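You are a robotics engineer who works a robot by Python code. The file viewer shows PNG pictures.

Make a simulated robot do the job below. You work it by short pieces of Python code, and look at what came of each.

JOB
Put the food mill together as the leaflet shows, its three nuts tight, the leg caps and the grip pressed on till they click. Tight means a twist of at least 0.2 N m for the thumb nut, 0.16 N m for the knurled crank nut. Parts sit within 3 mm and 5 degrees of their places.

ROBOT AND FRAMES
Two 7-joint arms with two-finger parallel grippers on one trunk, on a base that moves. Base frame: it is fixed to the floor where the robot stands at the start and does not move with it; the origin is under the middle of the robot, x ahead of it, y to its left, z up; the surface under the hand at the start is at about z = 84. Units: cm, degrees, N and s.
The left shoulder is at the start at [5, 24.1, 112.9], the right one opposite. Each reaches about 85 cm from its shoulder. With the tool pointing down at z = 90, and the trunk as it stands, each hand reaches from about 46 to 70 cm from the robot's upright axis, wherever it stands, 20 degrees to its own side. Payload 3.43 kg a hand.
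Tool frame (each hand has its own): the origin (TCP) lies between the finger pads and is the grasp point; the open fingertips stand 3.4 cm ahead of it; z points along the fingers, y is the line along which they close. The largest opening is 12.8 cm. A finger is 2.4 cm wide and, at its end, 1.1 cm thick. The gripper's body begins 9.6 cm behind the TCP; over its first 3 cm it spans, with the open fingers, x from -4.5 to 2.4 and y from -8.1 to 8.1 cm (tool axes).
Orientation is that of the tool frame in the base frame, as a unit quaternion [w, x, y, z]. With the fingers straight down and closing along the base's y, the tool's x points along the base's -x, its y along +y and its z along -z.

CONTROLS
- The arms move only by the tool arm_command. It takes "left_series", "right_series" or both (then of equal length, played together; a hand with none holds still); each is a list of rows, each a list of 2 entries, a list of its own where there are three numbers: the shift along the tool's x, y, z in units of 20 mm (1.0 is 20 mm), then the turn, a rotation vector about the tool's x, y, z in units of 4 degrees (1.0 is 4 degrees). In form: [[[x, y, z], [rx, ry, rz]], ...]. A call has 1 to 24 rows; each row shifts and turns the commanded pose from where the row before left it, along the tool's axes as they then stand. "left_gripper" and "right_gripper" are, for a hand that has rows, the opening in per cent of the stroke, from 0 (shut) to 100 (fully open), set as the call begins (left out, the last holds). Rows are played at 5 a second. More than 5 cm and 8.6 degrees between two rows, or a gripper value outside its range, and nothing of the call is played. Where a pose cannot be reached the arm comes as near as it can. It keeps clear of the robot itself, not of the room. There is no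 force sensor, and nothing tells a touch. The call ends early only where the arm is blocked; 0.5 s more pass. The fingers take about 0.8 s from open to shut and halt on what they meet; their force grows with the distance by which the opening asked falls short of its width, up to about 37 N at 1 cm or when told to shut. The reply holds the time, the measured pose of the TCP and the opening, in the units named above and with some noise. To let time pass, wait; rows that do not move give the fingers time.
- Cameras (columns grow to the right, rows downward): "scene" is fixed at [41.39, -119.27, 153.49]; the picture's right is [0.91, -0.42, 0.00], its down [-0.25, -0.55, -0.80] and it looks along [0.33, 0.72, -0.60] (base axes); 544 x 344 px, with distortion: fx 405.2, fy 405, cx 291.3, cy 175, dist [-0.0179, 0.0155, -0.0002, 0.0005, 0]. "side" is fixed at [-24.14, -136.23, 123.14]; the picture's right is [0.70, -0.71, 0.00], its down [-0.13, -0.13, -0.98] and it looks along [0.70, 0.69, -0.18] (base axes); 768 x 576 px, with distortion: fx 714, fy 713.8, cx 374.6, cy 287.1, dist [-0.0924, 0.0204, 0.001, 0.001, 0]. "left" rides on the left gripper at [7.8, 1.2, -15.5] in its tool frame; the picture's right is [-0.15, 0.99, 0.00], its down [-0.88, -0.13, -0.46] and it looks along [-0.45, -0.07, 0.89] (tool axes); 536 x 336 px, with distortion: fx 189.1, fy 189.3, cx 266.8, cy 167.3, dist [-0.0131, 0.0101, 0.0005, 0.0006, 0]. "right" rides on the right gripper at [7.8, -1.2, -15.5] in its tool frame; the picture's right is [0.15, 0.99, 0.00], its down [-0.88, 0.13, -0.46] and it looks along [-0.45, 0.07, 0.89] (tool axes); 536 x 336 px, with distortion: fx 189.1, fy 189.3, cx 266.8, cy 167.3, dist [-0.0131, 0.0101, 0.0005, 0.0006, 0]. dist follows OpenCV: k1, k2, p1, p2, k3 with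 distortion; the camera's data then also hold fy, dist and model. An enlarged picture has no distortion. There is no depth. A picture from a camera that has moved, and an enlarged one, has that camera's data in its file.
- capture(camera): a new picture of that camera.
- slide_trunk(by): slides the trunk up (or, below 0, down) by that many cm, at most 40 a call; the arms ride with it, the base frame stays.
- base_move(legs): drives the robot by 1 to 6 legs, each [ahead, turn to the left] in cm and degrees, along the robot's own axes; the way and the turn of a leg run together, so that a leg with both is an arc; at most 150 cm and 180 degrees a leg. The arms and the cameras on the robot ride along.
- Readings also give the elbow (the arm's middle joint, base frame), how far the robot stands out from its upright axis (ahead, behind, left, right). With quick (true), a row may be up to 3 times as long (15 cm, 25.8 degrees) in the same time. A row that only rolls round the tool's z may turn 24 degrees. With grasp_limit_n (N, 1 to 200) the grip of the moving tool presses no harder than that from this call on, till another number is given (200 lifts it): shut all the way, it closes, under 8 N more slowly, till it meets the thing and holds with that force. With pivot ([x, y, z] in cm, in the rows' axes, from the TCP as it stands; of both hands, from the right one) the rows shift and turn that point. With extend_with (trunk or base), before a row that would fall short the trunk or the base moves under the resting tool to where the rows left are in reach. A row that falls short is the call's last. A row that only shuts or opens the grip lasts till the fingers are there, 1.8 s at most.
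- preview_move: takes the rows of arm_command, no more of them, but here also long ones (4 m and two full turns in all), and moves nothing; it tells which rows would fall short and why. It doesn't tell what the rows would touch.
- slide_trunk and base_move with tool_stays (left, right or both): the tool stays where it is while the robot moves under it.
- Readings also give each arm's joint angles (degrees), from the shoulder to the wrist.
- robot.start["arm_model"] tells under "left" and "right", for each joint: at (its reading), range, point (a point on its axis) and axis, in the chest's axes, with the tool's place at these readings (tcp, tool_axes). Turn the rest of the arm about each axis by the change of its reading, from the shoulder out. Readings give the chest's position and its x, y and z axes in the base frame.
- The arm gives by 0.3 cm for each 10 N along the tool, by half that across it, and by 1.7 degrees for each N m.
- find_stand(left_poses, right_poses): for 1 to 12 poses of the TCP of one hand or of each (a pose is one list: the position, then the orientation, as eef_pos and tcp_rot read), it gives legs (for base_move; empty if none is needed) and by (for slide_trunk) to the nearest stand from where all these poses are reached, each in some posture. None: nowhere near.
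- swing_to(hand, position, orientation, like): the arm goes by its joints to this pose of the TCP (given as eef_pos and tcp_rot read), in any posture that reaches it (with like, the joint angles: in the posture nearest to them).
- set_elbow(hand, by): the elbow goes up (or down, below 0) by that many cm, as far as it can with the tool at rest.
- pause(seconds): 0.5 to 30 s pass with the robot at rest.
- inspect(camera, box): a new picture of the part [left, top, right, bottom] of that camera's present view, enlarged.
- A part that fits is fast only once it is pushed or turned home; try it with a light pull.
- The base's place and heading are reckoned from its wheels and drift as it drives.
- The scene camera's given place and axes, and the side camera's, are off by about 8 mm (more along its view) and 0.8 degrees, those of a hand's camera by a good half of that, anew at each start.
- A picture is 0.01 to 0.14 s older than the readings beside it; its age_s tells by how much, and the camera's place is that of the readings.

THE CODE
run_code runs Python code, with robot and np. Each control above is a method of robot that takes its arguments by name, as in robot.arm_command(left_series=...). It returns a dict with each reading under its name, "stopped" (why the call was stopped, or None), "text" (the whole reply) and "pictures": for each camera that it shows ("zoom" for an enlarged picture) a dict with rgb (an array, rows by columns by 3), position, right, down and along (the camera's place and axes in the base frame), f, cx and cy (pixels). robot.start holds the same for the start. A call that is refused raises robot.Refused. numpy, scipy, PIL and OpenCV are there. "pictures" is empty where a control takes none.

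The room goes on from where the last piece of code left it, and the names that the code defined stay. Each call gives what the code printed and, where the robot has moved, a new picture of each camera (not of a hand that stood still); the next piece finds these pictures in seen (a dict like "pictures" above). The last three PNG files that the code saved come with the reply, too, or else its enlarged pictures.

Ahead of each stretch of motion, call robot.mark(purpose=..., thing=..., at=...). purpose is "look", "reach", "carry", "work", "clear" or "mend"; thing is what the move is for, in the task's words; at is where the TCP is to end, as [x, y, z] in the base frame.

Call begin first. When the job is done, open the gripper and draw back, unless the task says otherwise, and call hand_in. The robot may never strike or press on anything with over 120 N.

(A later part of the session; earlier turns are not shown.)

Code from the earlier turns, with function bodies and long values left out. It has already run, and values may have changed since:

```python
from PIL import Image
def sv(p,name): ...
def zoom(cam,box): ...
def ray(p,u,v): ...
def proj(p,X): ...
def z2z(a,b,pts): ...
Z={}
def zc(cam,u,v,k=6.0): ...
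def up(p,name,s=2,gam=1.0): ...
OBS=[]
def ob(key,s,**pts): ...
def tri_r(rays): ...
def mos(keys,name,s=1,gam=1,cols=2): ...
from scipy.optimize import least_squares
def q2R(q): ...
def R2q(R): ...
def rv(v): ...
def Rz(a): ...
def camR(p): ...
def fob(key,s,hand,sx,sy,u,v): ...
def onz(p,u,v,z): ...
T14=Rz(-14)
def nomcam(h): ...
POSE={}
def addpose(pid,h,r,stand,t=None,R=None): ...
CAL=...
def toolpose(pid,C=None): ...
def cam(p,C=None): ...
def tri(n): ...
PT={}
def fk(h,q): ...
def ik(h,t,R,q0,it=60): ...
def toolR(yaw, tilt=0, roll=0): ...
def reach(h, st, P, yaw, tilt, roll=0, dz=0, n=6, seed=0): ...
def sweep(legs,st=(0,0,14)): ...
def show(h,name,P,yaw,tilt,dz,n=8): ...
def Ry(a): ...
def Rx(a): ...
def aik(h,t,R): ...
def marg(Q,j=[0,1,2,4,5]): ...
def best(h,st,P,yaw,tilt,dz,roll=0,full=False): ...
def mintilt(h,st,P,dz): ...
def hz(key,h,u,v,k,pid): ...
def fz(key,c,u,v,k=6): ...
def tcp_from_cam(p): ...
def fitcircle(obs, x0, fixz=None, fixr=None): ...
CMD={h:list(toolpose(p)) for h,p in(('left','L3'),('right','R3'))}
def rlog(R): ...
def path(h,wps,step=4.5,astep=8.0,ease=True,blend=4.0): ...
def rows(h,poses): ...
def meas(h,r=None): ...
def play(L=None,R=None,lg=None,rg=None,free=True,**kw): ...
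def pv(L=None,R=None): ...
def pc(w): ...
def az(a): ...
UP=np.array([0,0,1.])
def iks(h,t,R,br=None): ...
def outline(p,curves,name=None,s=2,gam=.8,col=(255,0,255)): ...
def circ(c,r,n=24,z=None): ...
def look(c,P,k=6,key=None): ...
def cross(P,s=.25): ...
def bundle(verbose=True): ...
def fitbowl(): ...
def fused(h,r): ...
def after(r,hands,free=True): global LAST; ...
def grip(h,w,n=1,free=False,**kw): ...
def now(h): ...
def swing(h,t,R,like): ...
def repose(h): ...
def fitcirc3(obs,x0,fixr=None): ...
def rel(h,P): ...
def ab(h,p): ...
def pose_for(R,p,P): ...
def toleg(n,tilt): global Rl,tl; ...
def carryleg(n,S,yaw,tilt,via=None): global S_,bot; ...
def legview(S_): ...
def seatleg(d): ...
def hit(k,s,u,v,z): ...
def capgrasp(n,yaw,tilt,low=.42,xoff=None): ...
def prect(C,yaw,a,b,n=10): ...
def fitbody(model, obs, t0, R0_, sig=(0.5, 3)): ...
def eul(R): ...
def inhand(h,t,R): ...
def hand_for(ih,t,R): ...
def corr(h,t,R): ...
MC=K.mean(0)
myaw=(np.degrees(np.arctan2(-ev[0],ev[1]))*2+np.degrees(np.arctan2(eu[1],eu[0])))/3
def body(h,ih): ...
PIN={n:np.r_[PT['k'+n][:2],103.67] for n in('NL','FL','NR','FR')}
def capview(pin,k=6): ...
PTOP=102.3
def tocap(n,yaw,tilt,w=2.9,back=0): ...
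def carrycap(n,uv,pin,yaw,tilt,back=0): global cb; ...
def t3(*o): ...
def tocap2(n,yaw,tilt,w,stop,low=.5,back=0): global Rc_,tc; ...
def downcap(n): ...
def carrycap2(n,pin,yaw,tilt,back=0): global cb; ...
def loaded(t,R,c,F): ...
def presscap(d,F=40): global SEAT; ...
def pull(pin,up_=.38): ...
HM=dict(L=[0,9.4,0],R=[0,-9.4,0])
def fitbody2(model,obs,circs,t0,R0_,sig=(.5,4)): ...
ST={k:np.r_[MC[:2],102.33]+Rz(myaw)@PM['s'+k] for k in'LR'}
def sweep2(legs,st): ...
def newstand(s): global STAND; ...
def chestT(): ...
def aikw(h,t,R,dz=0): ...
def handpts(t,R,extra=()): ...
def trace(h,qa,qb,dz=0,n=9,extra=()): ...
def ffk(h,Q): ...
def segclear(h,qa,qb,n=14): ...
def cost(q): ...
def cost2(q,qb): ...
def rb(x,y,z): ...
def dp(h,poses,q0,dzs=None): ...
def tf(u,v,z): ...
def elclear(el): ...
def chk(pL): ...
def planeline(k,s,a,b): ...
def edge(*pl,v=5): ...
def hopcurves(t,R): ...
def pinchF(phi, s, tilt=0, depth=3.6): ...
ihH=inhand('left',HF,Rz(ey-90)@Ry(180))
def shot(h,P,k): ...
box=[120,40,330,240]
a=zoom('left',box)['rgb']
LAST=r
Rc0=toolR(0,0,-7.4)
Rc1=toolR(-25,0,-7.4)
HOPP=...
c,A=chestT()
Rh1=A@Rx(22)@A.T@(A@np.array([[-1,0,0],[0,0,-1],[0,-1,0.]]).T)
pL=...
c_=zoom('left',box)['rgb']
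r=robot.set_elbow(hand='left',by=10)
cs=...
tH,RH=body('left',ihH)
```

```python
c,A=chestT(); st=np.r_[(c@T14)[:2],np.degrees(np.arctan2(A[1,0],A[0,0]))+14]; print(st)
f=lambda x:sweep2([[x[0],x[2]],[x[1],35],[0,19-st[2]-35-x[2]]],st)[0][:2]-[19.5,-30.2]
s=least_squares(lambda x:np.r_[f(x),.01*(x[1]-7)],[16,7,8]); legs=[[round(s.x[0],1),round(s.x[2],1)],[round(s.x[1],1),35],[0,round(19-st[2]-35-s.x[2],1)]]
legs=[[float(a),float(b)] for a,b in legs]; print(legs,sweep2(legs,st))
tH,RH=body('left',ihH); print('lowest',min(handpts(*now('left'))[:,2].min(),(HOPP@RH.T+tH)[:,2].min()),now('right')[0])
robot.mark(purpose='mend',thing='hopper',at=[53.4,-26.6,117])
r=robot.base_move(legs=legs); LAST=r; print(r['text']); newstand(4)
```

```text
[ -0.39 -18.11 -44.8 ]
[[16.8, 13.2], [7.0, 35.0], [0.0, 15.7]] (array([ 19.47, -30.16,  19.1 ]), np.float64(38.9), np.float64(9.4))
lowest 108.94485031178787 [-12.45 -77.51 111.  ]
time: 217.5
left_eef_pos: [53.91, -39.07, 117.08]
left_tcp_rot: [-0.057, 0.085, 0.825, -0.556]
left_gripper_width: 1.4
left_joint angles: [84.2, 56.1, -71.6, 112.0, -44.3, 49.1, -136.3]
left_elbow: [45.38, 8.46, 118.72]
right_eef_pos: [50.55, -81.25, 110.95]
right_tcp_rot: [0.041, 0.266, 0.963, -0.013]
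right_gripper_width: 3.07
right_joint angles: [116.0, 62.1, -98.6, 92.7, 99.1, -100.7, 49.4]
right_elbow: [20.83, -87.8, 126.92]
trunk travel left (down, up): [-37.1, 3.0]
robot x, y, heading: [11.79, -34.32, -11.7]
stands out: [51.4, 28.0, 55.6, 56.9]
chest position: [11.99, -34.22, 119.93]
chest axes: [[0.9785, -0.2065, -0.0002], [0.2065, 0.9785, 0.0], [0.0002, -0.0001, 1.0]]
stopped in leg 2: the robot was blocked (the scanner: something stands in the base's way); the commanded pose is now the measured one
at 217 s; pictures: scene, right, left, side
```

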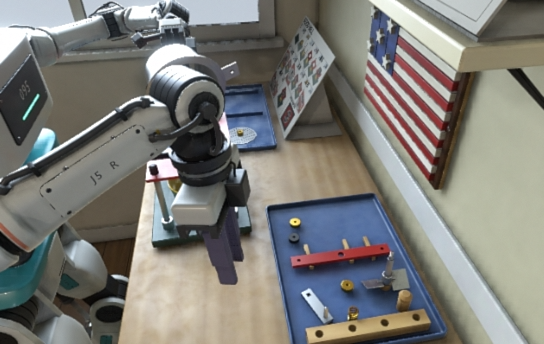

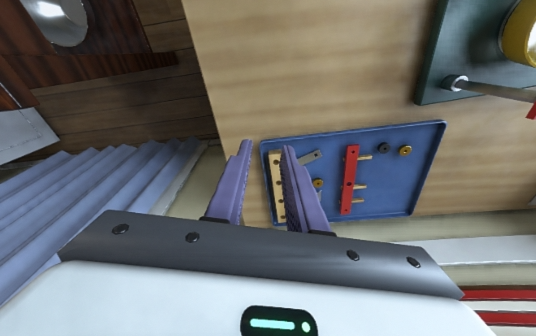

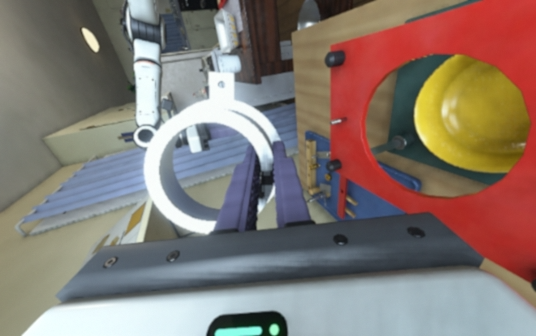

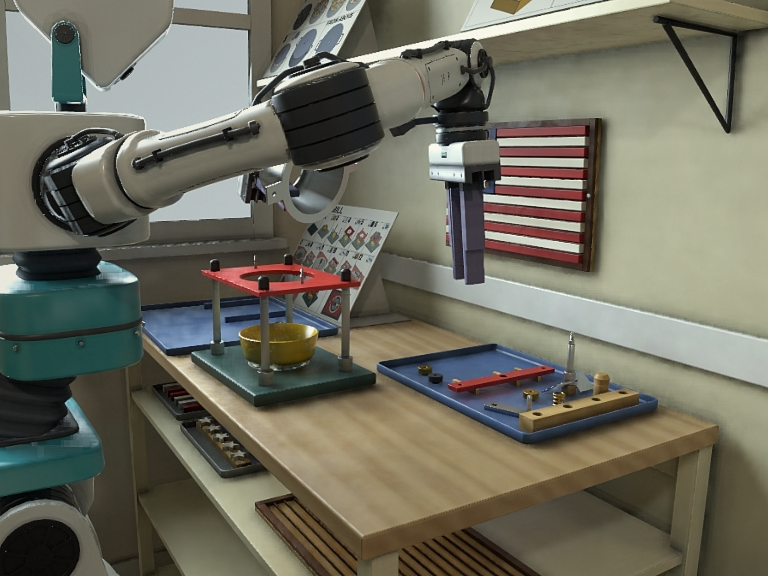

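```python
r=robot.base_move(legs=[[0,16.7]]); LAST=r; print(r['stopped'],r['robot x, y, heading'],r['chest position'],r['chest axes'][0]); newstand(4)
print(now('left')[0],now('right')[0])
p=look('right',PT['barN']+[6,0,0],2.4,'r9a'); outline(p,[cross(PT[n],.15) for n in('nutA','nutB','nutC','barN','barC','barF','csq','cpin','grip','rot')],'a.png')
tH,RH=body('left',ihH)
outline(look('side',tH,6,'dh'),hopcurves(tH,RH),'b.png',1.5)
outline(look('scene',tH,4,'sh'),hopcurves(tH,RH),'c.png',2)
```

```text
None [12.16, -33.93, 5.0] [11.99, -34.2, 119.93] [0.9963, 0.086, -0.0002]
[ 53.57 -26.7  117.03] [ 62.59 -67.84 110.97]
at 219 s; pictures: scene, right, left, side, a.png, b.png, c.png
```

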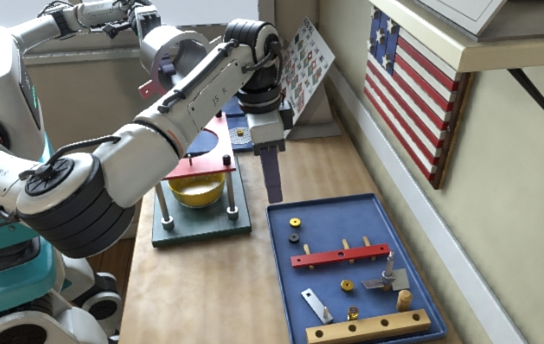

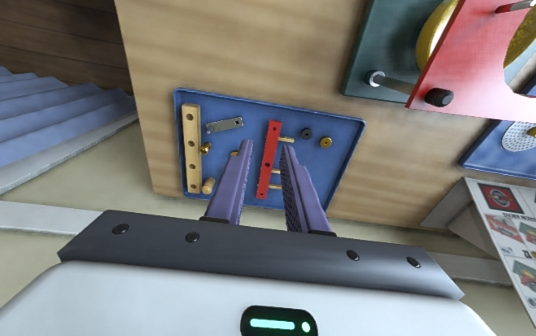

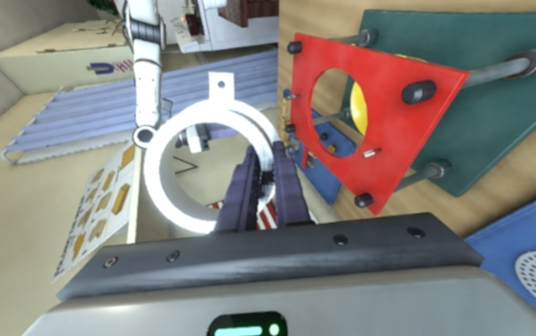

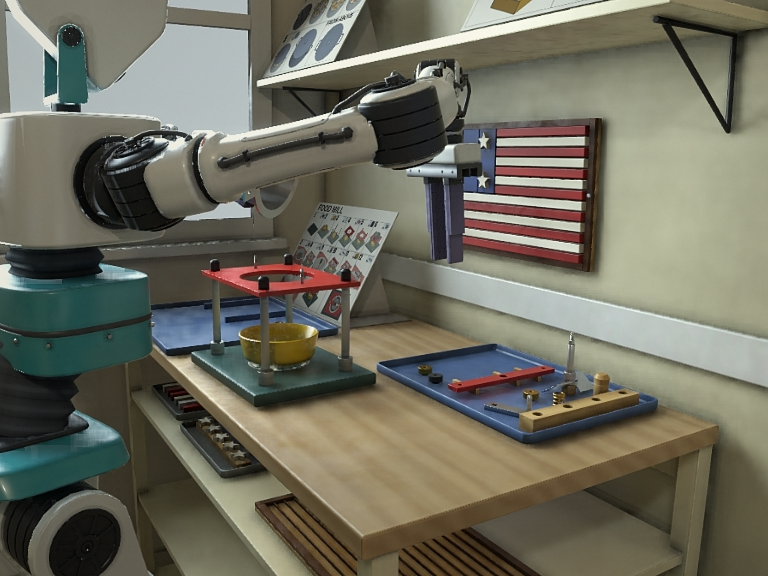

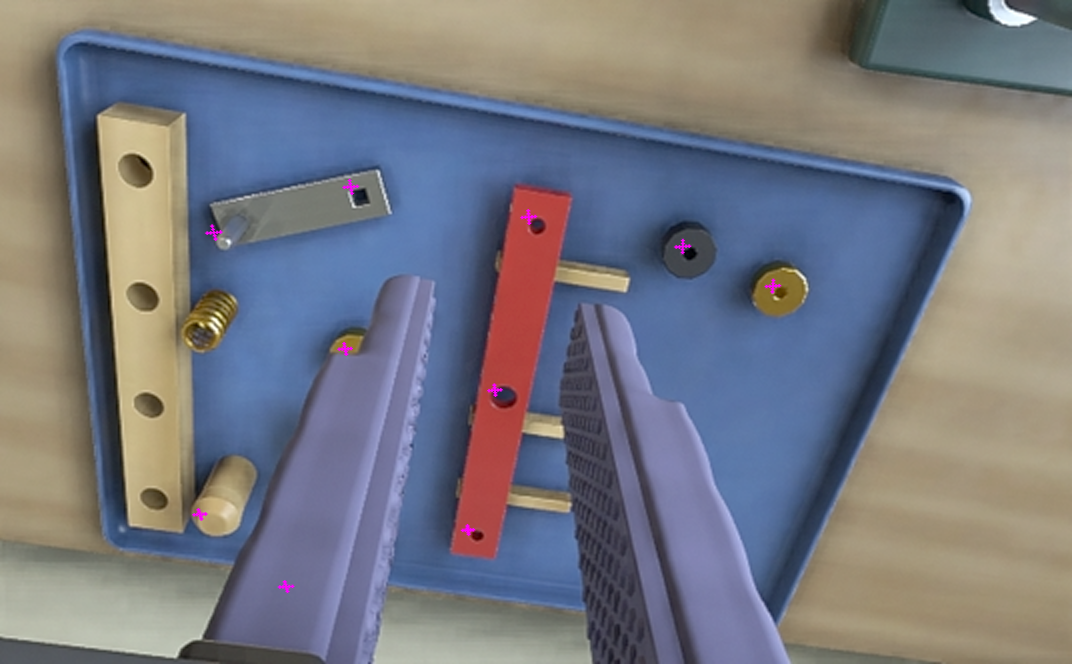

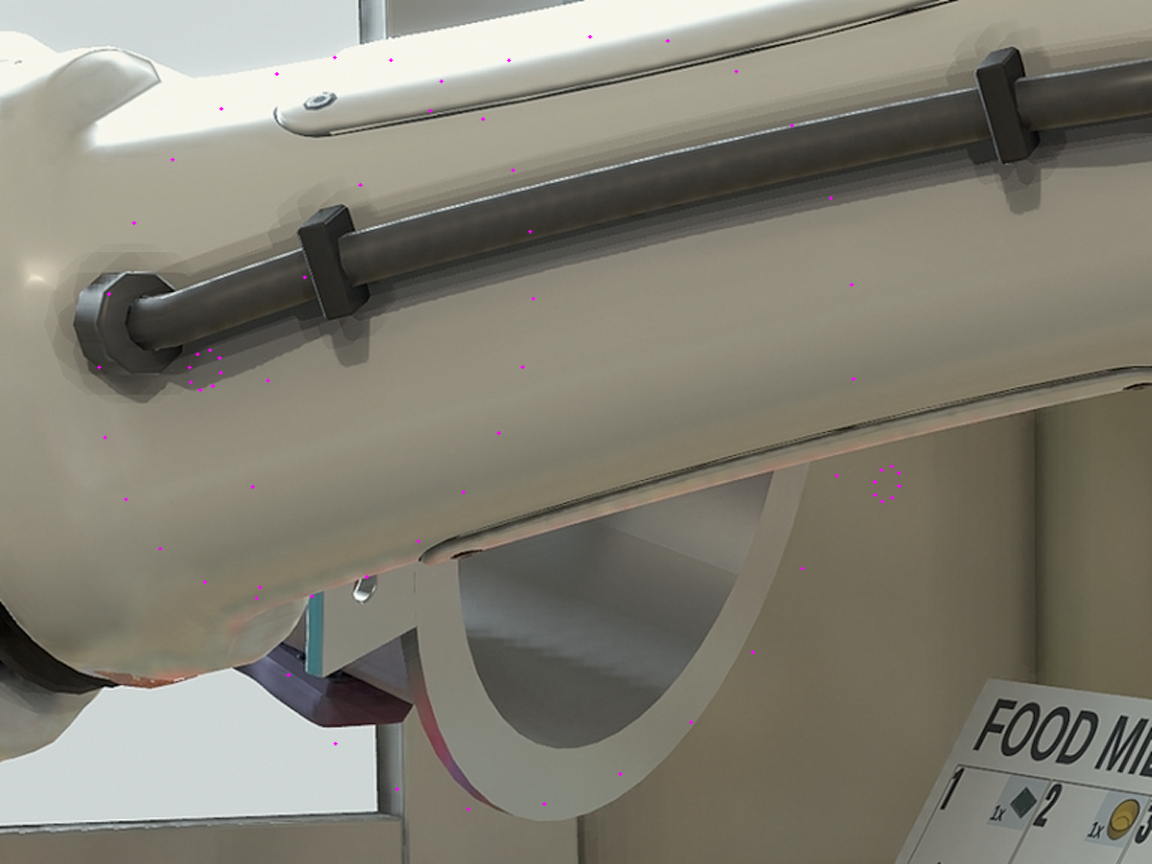

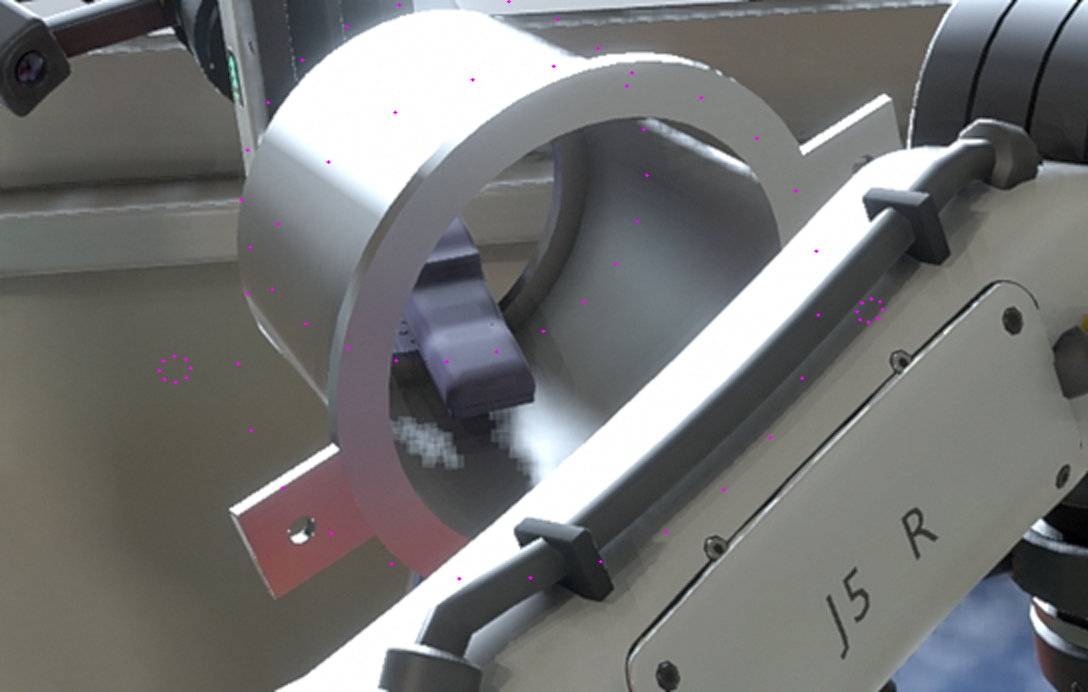

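```python
import inspect as _i
pl=look('left',[54,-36,103],1.0,'l9')
outline(pl,[np.array([ST['L'],ST['R']]),circ([MC[0],MC[1],0],6.72,60,102.3)],'a.png',s=2)
print(ST,PIN,MC,myaw)
outline(Z['r9a'],[np.array([PT[k] for k in ['csq','cpin','barN','barC','barF','nutC','nutA','nutB','grip','rot']])],'b.png',s=2)
```

```text
{'L': array([ 56.09, -27.34, 104.87]), 'R': array([ 52.07, -45.66, 104.87])} {'NL': array([ 48.98, -24.32, 103.72]), 'FL': array([ 63.8 , -27.57, 103.72]), 'NR': array([ 44.34, -45.42, 103.72]), 'FR': array([ 59.19, -48.68, 103.72])} [ 54.08 -36.5   88.82] -12.370572653632157
at 219 s; pictures: a.png, b.png
```

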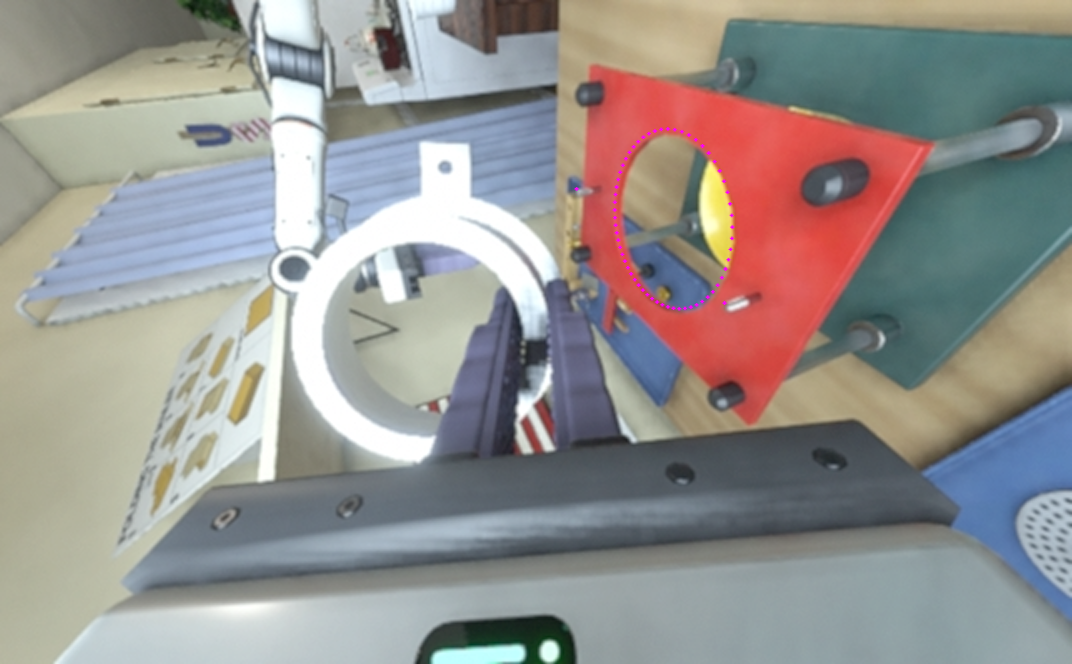

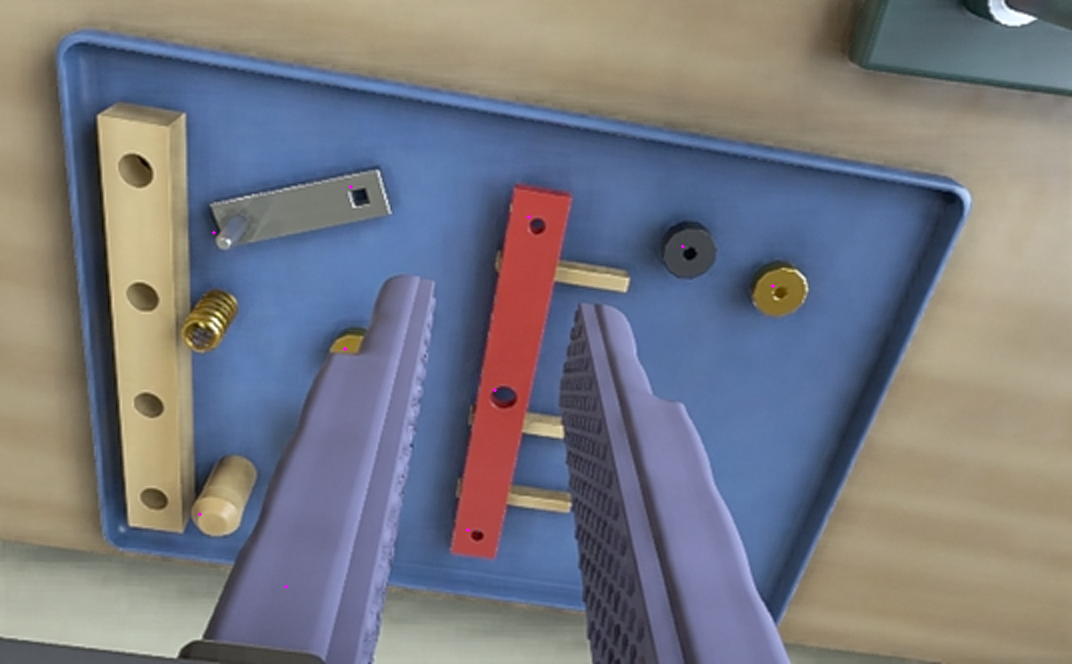

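```python
import copy
BK=dict(PT=copy.deepcopy(PT),CAL=copy.deepcopy(CAL),ST=copy.deepcopy(ST),PIN=copy.deepcopy(PIN),MC=MC.copy(),myaw=myaw)
POSE['L103']['stand']=5; POSE['R104']['stand']=5; CAL['st5']=np.zeros(3)
ob('r9a',2,csq=(360,196),cpin=(223,243),barN=(537,226),barC=(503,397),barF=(477,535),nutC=(689,253),nutA=(779,292))
bundle()
print(CAL['st5'],np.degrees(CAL['st5'][2]))
a=look('left',ST['L'],6,'l9a'); b=look('left',ST['R'],6,'l9b')
A=outline(a,[np.array([ST['L'],ST['R']]),circ([MC[0],MC[1],0],6.72,60,102.3)],None,s=1); B=outline(b,[np.array([ST['L'],ST['R']]),circ([MC[0],MC[1],0],6.72,60,102.3)],None,s=1)
Image.fromarray(np.hstack([A,B])).save('a.png'); print(A.shape)
```

```text
it 2 rms 2.68 big [(('kNR', 'd4'), array([-3. ,  1.7])), (('kNR', 'db'), array([  6. , -50.3]))]
scene [ 0.63 -0.25 -0.29] [-0.22  0.18  0.29] | side [ 0.46 -0.23  0.51] [ 0.04  0.36 -0.49] | left [ 0.12 -0.06  0.38] [ 0.01 -0.26 -0.13] | right [-0.02 -0.2   0.1 ] [-0.42  0.26 -0.55] | fing [1.17 0.11 3.38]
p_L42 [-0.02  0.01  0.02] [ 0.   -0.06  0.01] | p_R23 [-0.02  0.03 -0.06] [-0.    0.    0.02] | p_R104 [-0.    0.    0.01] [ 0.01 -0.01 -0.  ] | 
[-0.02  0.1  -0.01] -0.37056175711870726
(332, 536, 3)
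at 219 s; pictures: a.png
```

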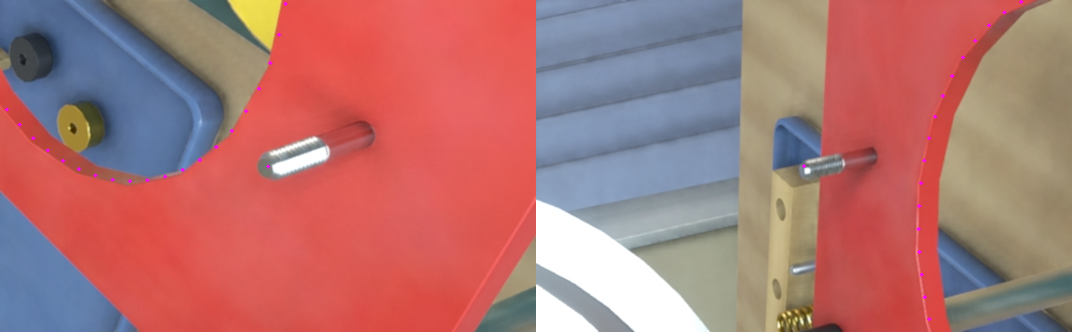

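```python
print([o for o in OBS if o[1] in('db','d4')])
OBS[:]=[o for o in OBS if o[1]!='db']
ob('l9a',1,stL2=(271,166)); ob('l9b',1,stR2=(807-536,168))
OBS[:]=[o for o in OBS if o[0] not in('stL2','stR2')]
bundle()
s=CAL['st5'].copy(); Q=rv([0,0,s[2]])
def to5(P): return Q.T@(np.array(P)-[s[0],s[1],0])
old=copy.deepcopy(PT)
for k in PT: PT[k]=to5(PT[k])
guess=copy.deepcopy(PT)
WSTAND=5; CAL['st2']=np.r_[(-Q.T@[s[0],s[1],0])[:2],-s[2]]
for k in('st0','st1'): CAL[k]=CAL[k]+CAL['st2']
bundle()
print(CAL['st2'])
d=np.array([PT[k]-guess[k] for k in ['kNL','kFL','kNR','kFR','barN','barC','nutA','nutB','rot','sv']]);print(d)
```

```text
[('kNL', 'd4', 137.16666666666666, 197.83333333333334), ('kFL', 'd4', 411.1666666666667, 159.16666666666666), ('kNR', 'd4', 321.8333333333333, 305.8333333333333), ('kFR', 'd4', 621.1666666666666, 254.5), ('kNR', 'db', 301.8333333333333, 481.1666666666667)]
it 2 rms 0.48 big []
scene [ 0.64 -0.24 -0.33] [-0.21  0.19  0.29] | side [ 0.39 -0.17  0.42] [ 0.06  0.4  -0.48] | left [ 0.12 -0.07  0.39] [-0.02 -0.26 -0.14] | right [-0.01 -0.21  0.1 ] [-0.45  0.24 -0.55] | fing [1.17 0.11 3.39]
p_L42 [-0.01  0.    0.03] [-0.   -0.07  0.01] | p_R23 [-0.01  0.02 -0.06] [-0.    0.    0.01] | p_R104 [-0.  0.  0.] [ 0.01 -0.01 -0.  ] | 
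it 3 rms 0.48 big []
scene [ 1.04 -0.54  0.04] [-0.21  0.06  0.18] | side [ 0.76 -0.25  0.89] [ 0.07  0.24 -0.52] | left [ 0.12 -0.07  0.39] [-0.02 -0.26 -0.14] | right [-0.01 -0.21  0.1 ] [-0.44  0.23 -0.54] | fing [1.17 0.11 3.39]
p_L42 [-0.01  0.    0.03] [-0.   -0.07  0.01] | p_R23 [-0.01  0.02 -0.06] [-0.01 -0.    0.01] | p_R104 [-0.02  0.   -0.  ] [ 0.03  0.01 -0.06] | 
[0.21 0.14 0.  ]
[[ 0.12  0.09 -0.  ]
 [ 0.11  0.03 -0.  ]
 [ 0.04  0.1  -0.  ]
 [ 0.03  0.05 -0.  ]
 [-0.03  0.02 -0.  ]
 [-0.04 -0.01 -0.  ]
 [ 0.    0.   -0.  ]
 [-0.06 -0.01 -0.  ]
 [-0.07 -0.03 -0.  ]
 [ 0.17 -0.   -0.  ]]
at 219 s; pictures: none, as the robot has not moved
```

```python
ob('l9a',1,nutA=(76,129),nutC=(23,61))
bundle()
def from2(P):
    s=CAL['st2']; return rv([0,0,s[2]])@np.array(P,float)+[s[0],s[1],0]
for nm,f in(('guess',to5),('bundle',from2)):
    print(nm,proj(cam('l9a'),f(BK['ST']['L'])),proj(cam('l9b'),f(BK['ST']['R'])),f(BK['ST']['L']),f(BK['ST']['R']))
a=look('left',from2(BK['ST']['L']),6,'l9c'); b=look('left',from2(BK['ST']['R']),6,'l9d')
cv=[np.array([from2(BK['ST'][k]) for k in 'LR']),np.array([from2(x) for x in circ([BK['MC'][0],BK['MC'][1],0],6.72,60,102.35)])]+[np.array([from2(x) for x in circ(BK['ST'][k]*[1,1,0],.3,12,z)]) for k in 'LR' for z in (102.35,104.6)]
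A=outline(a,cv,None,s=2); B=outline(b,cv,None,s=2)
Image.fromarray(np.vstack([A,B])).save('a.png')
```

```text
it 2 rms 0.5 big []
scene [ 1.1  -0.58  0.12] [-0.22  0.05  0.19] | side [ 0.77 -0.26  0.97] [ 0.06  0.24 -0.5 ] | left [ 0.12 -0.06  0.42] [ 0.04 -0.28 -0.14] | right [-0.02 -0.22  0.13] [-0.44  0.25 -0.54] | fing [1.17 0.1  3.4 ]
p_R23 [-0.02  0.02 -0.06] [-0.01  0.    0.01] | p_R104 [0.02 0.04 0.  ] [ 0.08 -0.03 -0.04] | p_L103 [-0.04 -0.04  0.01] [-0.04  0.03 -0.12] | 
guess [[270.32 168.87]] [[269.25 168.37]] [ 56.28 -27.09 104.87] [ 52.38 -45.44 104.87]
bundle [[274.22 179.36]] [[271.62 172.79]] [ 56.45 -26.96 104.87] [ 52.49 -45.29 104.87]
at 219 s; pictures: a.png
```

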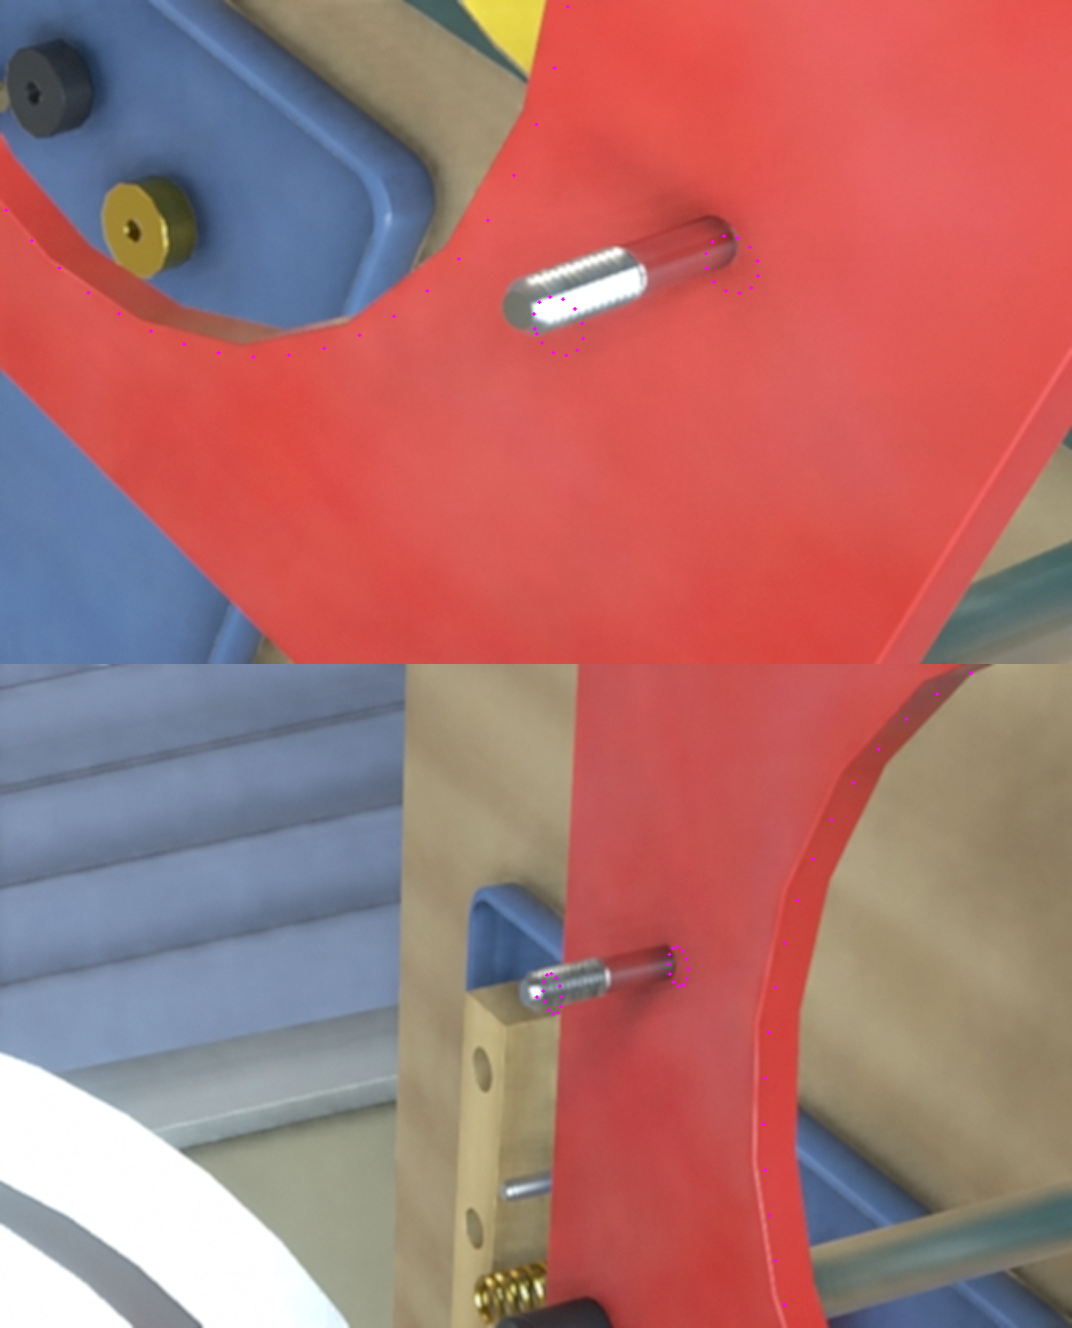

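```python
ks={}
for o in OBS: ks.setdefault(Z[o[1]]['cam'],set()).add(o[1])
print({c:[(k,round(Z[k]['f']),Z[k].get('pid')) for k in v] for c,v in ks.items()})
WSTAND=2
for k in ['d4']+[max(ks['scene'],key=lambda k:Z[k]['f'])]:
    for n in 'LR':
        u,v=proj(cam(k,BK['CAL']),BK['ST'][n])[0]; OBS.append(('stud'+n,k,u,v))
WSTAND=5
PT['studL']=to5(BK['ST']['L']); PT['studR']=to5(BK['ST']['R'])
ob('l9c',2,studL=(519,305)); ob('l9d',2,studR=(529,992-664))
bundle()
print(PT['studL'],PT['studR'],CAL['st2'],np.degrees(CAL['st2'][2]))
print(from2(BK['ST']['L']),from2(BK['ST']['R']))
```

```text
{'scene': [('s_tr', 905, None), ('s3', 2422, None), ('s1', 2423, None), ('s2', 2423, None), ('s5', 1413, None), ('s4', 1820, None)], 'side': [('d2', 4183, None), ('d3', 4241, None), ('d1', 4183, None), ('d_tr', 2068, None), ('d4', 2682, None)], 'right': [('rc1', 746, 'R35'), ('r9a', 446, 'R104'), ('r3b', 522, 'R3'), ('r2a', 1120, 'R2'), ('hv1', 1118, 'R15'), ('r3a', 708, 'R3'), ('r5', 559, 'R13'), ('r4a', 484, 'R8'), ('r0', 653, 'R0'), ('rg_l3', 559, 'R23')], 'left': [('lb3', 354, 'L9'), ('l2b', 746, 'L2'), ('lb2', 558, 'L4'), ('l0', 558, 'L0'), ('lh', 316, 'L42'), ('lp', 484, 'L34'), ('l3c', 744, 'L3'), ('l2a', 558, 'L2'), ('l3a', 558, 'L3'), ('l9a', 1118, 'L103'), ('l1', 559, 'L0'), ('l3b', 559, 'L3')]}
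it 2 rms 0.5 big []
scene [ 1.35 -0.56  0.05] [-0.22 -0.14  0.04] | side [ 1.28 -0.28  0.87] [ 0.05  0.   -0.52] | left [ 0.14 -0.03  0.4 ] [ 0.1  -0.31 -0.13] | right [-0.01 -0.2   0.11] [-0.42  0.25 -0.56] | fing [1.17 0.1  3.38]
p_R23 [-0.02  0.02 -0.06] [-0.01  0.    0.01] | p_R104 [0.01 0.01 0.01] [ 0.02 -0.02  0.02] | p_L103 [-0.04 -0.   -0.01] [-0.05 -0.03 -0.22] | 
[ 56.25 -27.14 104.89] [ 52.39 -45.44 104.87] [-0.01 -0.14  0.01] 0.41237048655868813
[ 56.28 -27.07 104.87] [ 52.39 -45.43 104.87]
at 219 s; pictures: none, as the robot has not moved
```

```python
ST={k:.5*(PT['stud'+k]+from2(BK['ST'][k])) for k in 'LR'}; PIN={k:from2(v) for k,v in BK['PIN'].items()}; MC=from2(BK['MC']); myaw=BK['myaw']+np.degrees(CAL['st2'][2])
print(ST,MC,myaw,(ST['L']+ST['R'])/2)
print(HM, ihH)
print(Z['lh2']['pid'],POSE[Z['lh2']['pid']])
```

```text
{'L': array([ 56.26, -27.11, 104.88]), 'R': array([ 52.39, -45.43, 104.87])} [ 54.33 -36.25  88.82] -11.95820216707347 [ 54.33 -36.27 104.88]
{'L': [0, 9.4, 0], 'R': [0, -9.4, 0]} (array([-0.15, -6.05,  6.84]), array([[ 0.14, -0.99,  0.  ],
       [ 0.98,  0.13, -0.13],
       [ 0.13,  0.02,  0.99]]))
L100 {'hand': 'left', 't': array([ 20.46, -51.25, 117.17]), 'R': array([[-0.52,  0.32, -0.79],
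       [ 0.85,  0.19, -0.48],
       [-0.  , -0.93, -0.37]]), 'w': 1.4, 'stand': 2}
at 219 s; pictures: none, as the robot has not moved
```

```python
t0,R0=body('left',ihH)
print(t0,R0)
Zs=Z['sh'];print(Zs['f'],Zs['rgb'].shape)
pl=look('left',t0+R0@[0,0,-4],2.2,'lh3')
Image.fromarray(outline(pl,hopcurves(t0,R0),None,s=2,gam=1.6)).save('a.png')
ps=look('scene',t0+R0@[0,0,-2],5,'sh3'); pd=look('side',t0+R0@[0,0,-2],6,'dh3')
Image.fromarray(outline(ps,hopcurves(t0,R0),None,s=2,gam=1.6)).save('b.png')
Image.fromarray(outline(pd,hopcurves(t0,R0),None,s=1.5,gam=1.6)).save('c.png')
```

```text
[ 54.41 -35.27 120.08] [[-0.15  0.98  0.08]
 [ 0.23  0.12 -0.97]
 [-0.96 -0.13 -0.25]]
1609.8 (346, 544, 3)
at 219 s; pictures: a.png, b.png, c.png
```

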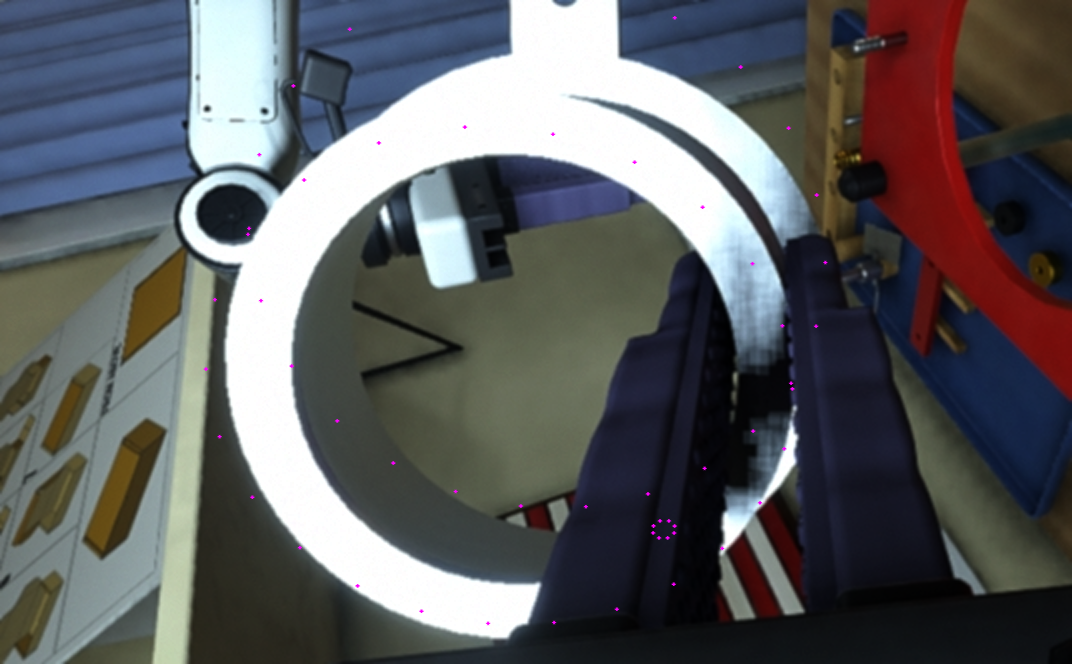

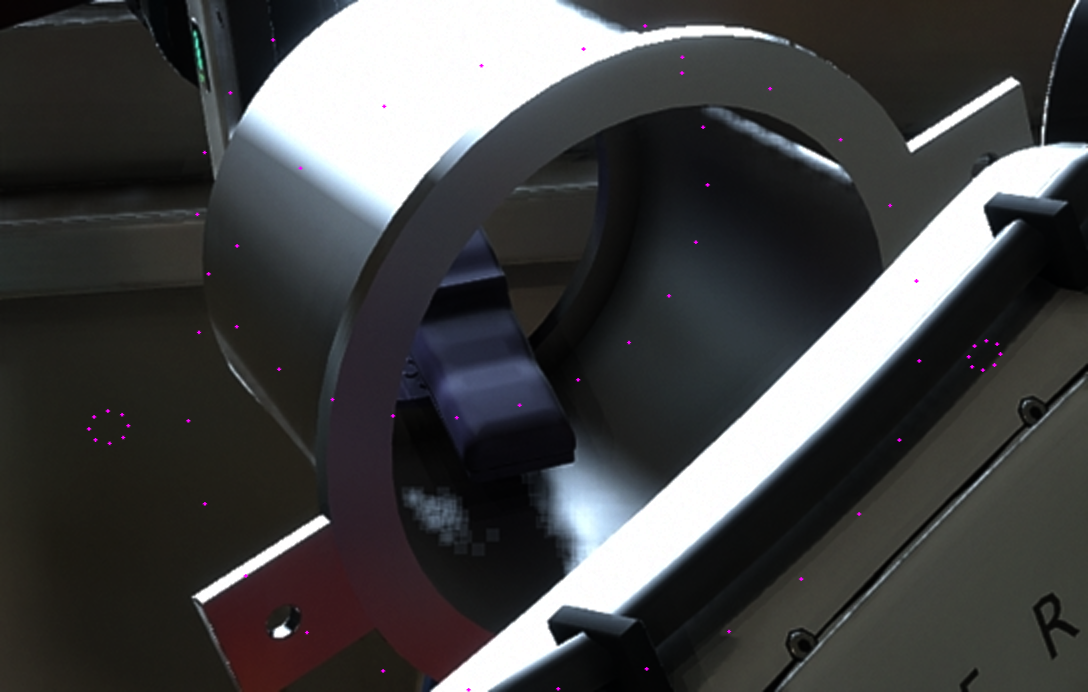

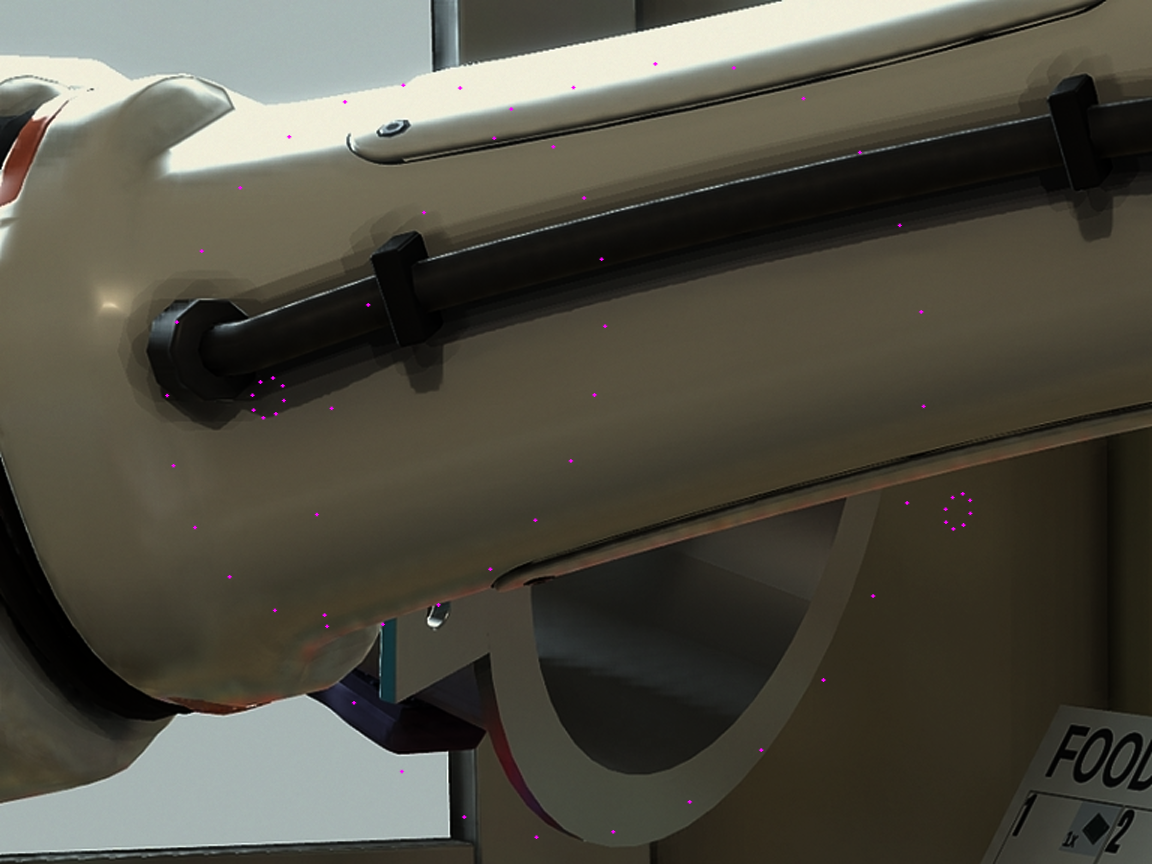

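```python
M2={'R':[0,-9.4,0],'L':[0,9.4,0],'Ru':[0,-9.4,-.4]}
obs=[('sh3',2,{'R':(283,622)}),('dh3',1.5,{'R':(437,613)}),('l9',2,{'Ru':(445,167)})]
circs=[('sh3',2,6.27,0,[(392,440),(420,330),(480,228),(560,158),(640,118),(710,106),(850,185),(882,262),(430,590)]),
('dh3',1.5,6.27,0,[(531,600),(545,705),(590,760),(640,774),(720,745),(800,630),(845,500)]),
('lh3',2,5.66,-7.85,[(226,350),(300,535),(440,628),(280,200),(380,118),(640,122)]),
('lh3',2,4.38,-7.85,[(293,340),(350,205),(500,154),(620,190),(690,250),(340,495),(500,582)])]
tH,RH=t0,R0@Rz(23)
for i in range(3): tH,RH=fitbody2(M2,obs,circs,tH,RH,sig=(3,30))
print(tH,RH); ihH=inhand('left',tH,RH); print(ihH)
def hopc(t,R): return [t+circ([0,0,0],r_,36,z)@R.T for r_,z in((7.85,0),(6.27,0),(5.66,-7.85),(4.38,-7.85))]+[t+circ(HM[k],.38,8,0)@R.T for k in HM]
A=outline(Z['lh3'],hopc(tH,RH),None,s=1,gam=1.6);B=outline(Z['sh3'],hopc(tH,RH),None,s=1,gam=1.0);C=outline(Z['dh3'],hopc(tH,RH),'c.png',s=1,gam=1.0)
Image.fromarray(np.hstack([A[:330],B[:330]])).save('a.png')
```

```text
fit res 5.5
fit res 5.5
fit res 5.5
[ 56.03 -35.01 119.93] [[ 0.17  0.92  0.37]
 [ 0.3   0.3  -0.9 ]
 [-0.94  0.26 -0.23]]
(array([-1.79, -5.87,  6.79]), array([[-0.19, -0.94, -0.29],
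       [ 0.98, -0.16, -0.14],
       [ 0.08, -0.31,  0.95]]))
at 219 s; pictures: c.png, a.png
```

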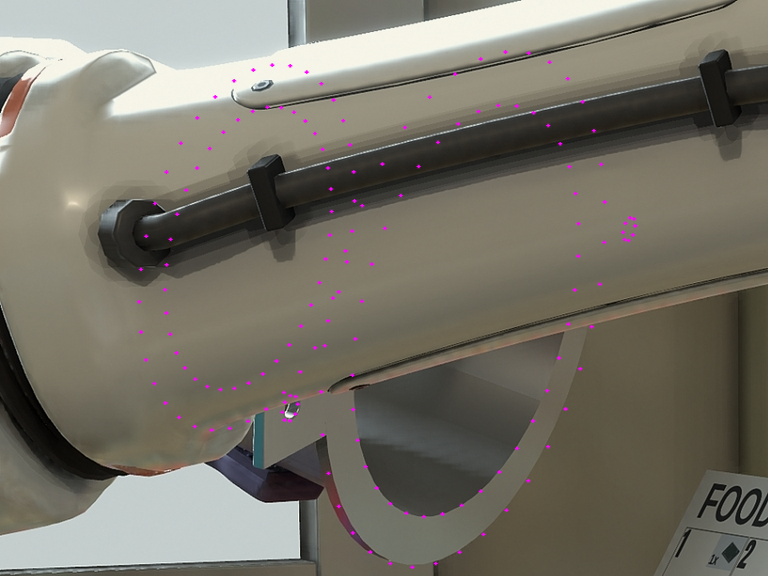

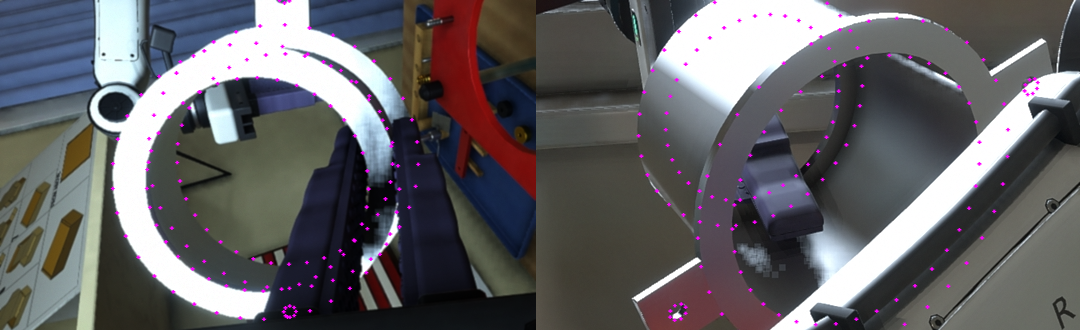

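```python
a=np.radians(7.4); yt=np.array([-np.cos(a),0,-np.sin(a)]); zt=np.array([np.sin(a),0,-np.cos(a)])
GR=np.c_[np.cross(yt,zt),yt,zt]; Gt=6.97*yt-2.4*zt
ihR=(-GR.T@Gt,GR.T)
tg,Rg=hand_for(ihR,tH,RH); print(tg,Rg); print('grasp',iks('right',tg,Rg,-1),iks('right',tg,Rg,1)); print('pre',iks('right',tg-Rg[:,2]*6,Rg,-1))
PTOP=102.35
for dz in(9,1.5):
    t,R=hand_for(ihR,np.r_[MC[:2],PTOP+dz],Rz(myaw)); print(dz,t,iks('right',t,R,-1),iks('right',t,R,1))
print(LAST['right_joint angles'],LAST['left_joint angles'])
print(robot.start['arm_model']['right'])
```

```text
[ 55.36 -38.55 126.37] [[-0.92 -0.21 -0.34]
 [-0.3  -0.19  0.93]
 [-0.26  0.96  0.11]]
grasp (-10, array([ 127.,  -26.,  136.,   94.,  174., -125.,  124.]), array([ 42., -44., 136.])) (-9, array([121., -30., 126.,  94.,  -5., 124., -65.]), array([ 42., -41., 133.]))
pre (-7, array([  78.,  -24.,   66.,   86., -171., -122.,   70.]), array([ 47., -44., 115.]))
9 [ 47.27 -34.75 112.83] (-2, array([  59.,  -25.,  -25.,  110., -147., -117.,   99.]), array([ 43., -42., 107.])) (-2, array([ 59., -25., -25., 110.,  33., 117., -81.]), array([ 43., -42., 107.]))
1.5 [ 47.27 -34.75 105.33] (2, array([ 166.,  -14., -145.,  116.,  150., -113., -102.]), array([ 27., -49., 149.])) (2, array([ 166.,  -14., -145.,  116.,  -30.,  113.,   78.]), array([ 27., -49., 149.]))
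[116.0, 62.0, -98.5, 92.6, 99.0, -100.8, 49.4] [84.1, 56.1, -71.5, 112.0, -44.4, 49.0, -136.3]
{'at': [8.65, 123.18, 13.87, 98.77, 127.45, -104.91, 15.5], 'range': [[-66.0, 170.0], [-23.0, 147.0], [-147.0, 147.0], [2.0, 144.0], [-164.0, 164.0], [-115.0, 115.0], [-172.0, 172.0]], 'point': [[5.0, -17.67, 0.0], [5.0, -24.11, 0.0], [4.23, -31.9, 5.03], [4.31, -49.8, 17.46], [13.37, -48.94, 21.11], [32.37, -43.69, 26.37], [32.37, -43.69, 20.87]], 'axis': [[0.0, -1.0, 0.0], [-0.9886, 0.0, -0.1504], [-0.0823, -0.8369, 0.5411], [-0.3592, 0.5313, 0.7672], [0.9313, 0.2573, 0.2578], [0.2664, -0.9639, -0.0002], [0.0005, 0.0004, -1.0]], 'slides': [False, False, False, False, False, False, False], 'tcp': [32.38, -43.68, 2.77], 'tool_axes': [[-1.0, 0.0009, -0.0005], [0.0009, 1.0, 0.0004], [0.0005, 0.0004, -1.0]]}
at 219 s; pictures: none, as the robot has not moved
```

```python
def ihr(phi,flip):
    R=Rz(phi)@GR@(Rz(180) if flip else np.eye(3)); t=Rz(phi)@Gt
    return (-R.T@t,R.T)
def best(h,t,R,br,dz=0,elz=(108,140)):
    Q,el=aikw(h,t,R,dz)
    if not len(Q): return -99,None,None
    ok=(Q[:,1]<88)&(el[:,2]>elz[0])&(el[:,2]<elz[1])
    if br: ok&=np.sign(Q[:,5])==br
    m=np.where(ok,marg(Q),-99); i=m.argmax(); return round(m[i]),Q[i].round().astype(int).tolist(),el[i].round()
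for flip in(0,1):
  for phi in range(0,360,30):
    out=[]
    for dz in(9,1.5):
        t,R=hand_for(ihr(phi,flip),np.r_[MC[:2],PTOP+dz],Rz(myaw)); out.append(best('right',t,R,-1))
    print(flip,phi,t.round(),'yaw',round(np.degrees(np.arctan2(-R[1,0],-R[0,0]))),out[0][0],out[1])
```

```text
0 0 [ 47. -35. 105.] yaw 78 -7 (-23, [131, 15, -112, 116, 151, -138, -52], array([ 43., -62., 139.]))
0 30 [ 47. -38. 105.] yaw 108 -10 (-25, [133, 25, -115, 123, 99, -140, -99], array([ 41., -67., 139.]))
0 60 [ 50. -42. 105.] yaw 138 -5 (1, [138, 31, -125, 123, 63, -114, -133], array([ 39., -71., 140.]))
0 90 [ 53. -43. 105.] yaw 168 30 (28, [129, 37, -119, 115, 41, -85, -154], array([ 41., -73., 136.]))
0 120 [ 57. -43. 105.] yaw -162 54 (54, [102, 39, -89, 103, 32, -61, 177], array([ 45., -73., 125.]))
0 150 [ 60. -41. 105.] yaw -132 51 (53, [103, 30, -93, 89, 53, -29, 153], array([ 47., -69., 126.]))
0 180 [ 61. -38. 105.] yaw -102 40 (43, [97, 20, -84, 77, 115, -26, 82], array([ 49., -64., 124.]))
0 210 [ 61. -34. 105.] yaw -72 29 (31, [86, 8, -67, 70, 128, -51, 55], array([ 50., -58., 119.]))
0 240 [ 59. -31. 105.] yaw -42 21 (24, [82, 1, -60, 71, 136, -73, 45], array([ 50., -54., 117.]))
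0 270 [ 56. -29. 105.] yaw -12 16 (19, [78, -4, -57, 79, 143, -93, 43], array([ 49., -52., 114.]))
0 300 [ 52. -29. 105.] yaw 18 4 (6, [76, -2, -58, 91, 157, -109, 41], array([ 49., -52., 113.]))
0 330 [ 49. -31. 105.] yaw 48 -9 (-11, [69, -2, -53, 104, 175, -126, 51], array([ 48., -53., 110.]))
1 0 [ 47. -35. 105.] yaw -102 43 (43, [110, 20, -92, 116, 38, -33, 163], array([ 48., -64., 130.]))
1 30 [ 47. -38. 105.] yaw -72 51 (53, [105, 30, -87, 123, 108, -15, 86], array([ 47., -69., 127.]))
1 60 [ 50. -42. 105.] yaw -42 38 (37, [66, 24, -45, 123, 127, -63, 58], array([ 47., -67., 109.]))
1 90 [ 53. -43. 105.] yaw -12 17 (11, [63, 25, -39, 115, 153, -91, 42], array([ 46., -68., 108.]))
1 120 [ 57. -43. 105.] yaw 18 -6 (-8, [63, 20, -36, 103, 172, -122, 43], array([ 47., -65., 108.]))
1 150 [ 60. -41. 105.] yaw 48 -8 (-12, [59, -35, 19, 89, -159, -124, 131], array([ 40., -38., 108.]))
1 180 [ 61. -38. 105.] yaw 78 -4 (-4, [60, -27, 5, 77, -128, -119, 131], array([ 43., -42., 108.]))
1 210 [ 61. -34. 105.] yaw 108 0 (1, [63, -22, -10, 70, -96, -113, 133], array([ 44., -44., 109.]))
1 240 [ 59. -31. 105.] yaw 138 14 (14, [127, -5, -133, 71, 72, -101, -159], array([ 44., -52., 138.]))
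1 270 [ 56. -29. 105.] yaw 168 23 (24, [119, 1, -113, 79, 48, -91, -169], array([ 46., -54., 135.]))
1 300 [ 52. -29. 105.] yaw -162 28 (29, [106, 6, -92, 91, 29, -81, 176], array([ 49., -56., 128.]))
1 330 [ 49. -31. 105.] yaw -132 34 (34, [105, 11, -89, 104, 31, -60, 169], array([ 49., -59., 128.]))
at 219 s; pictures: none, as the robot has not moved
```

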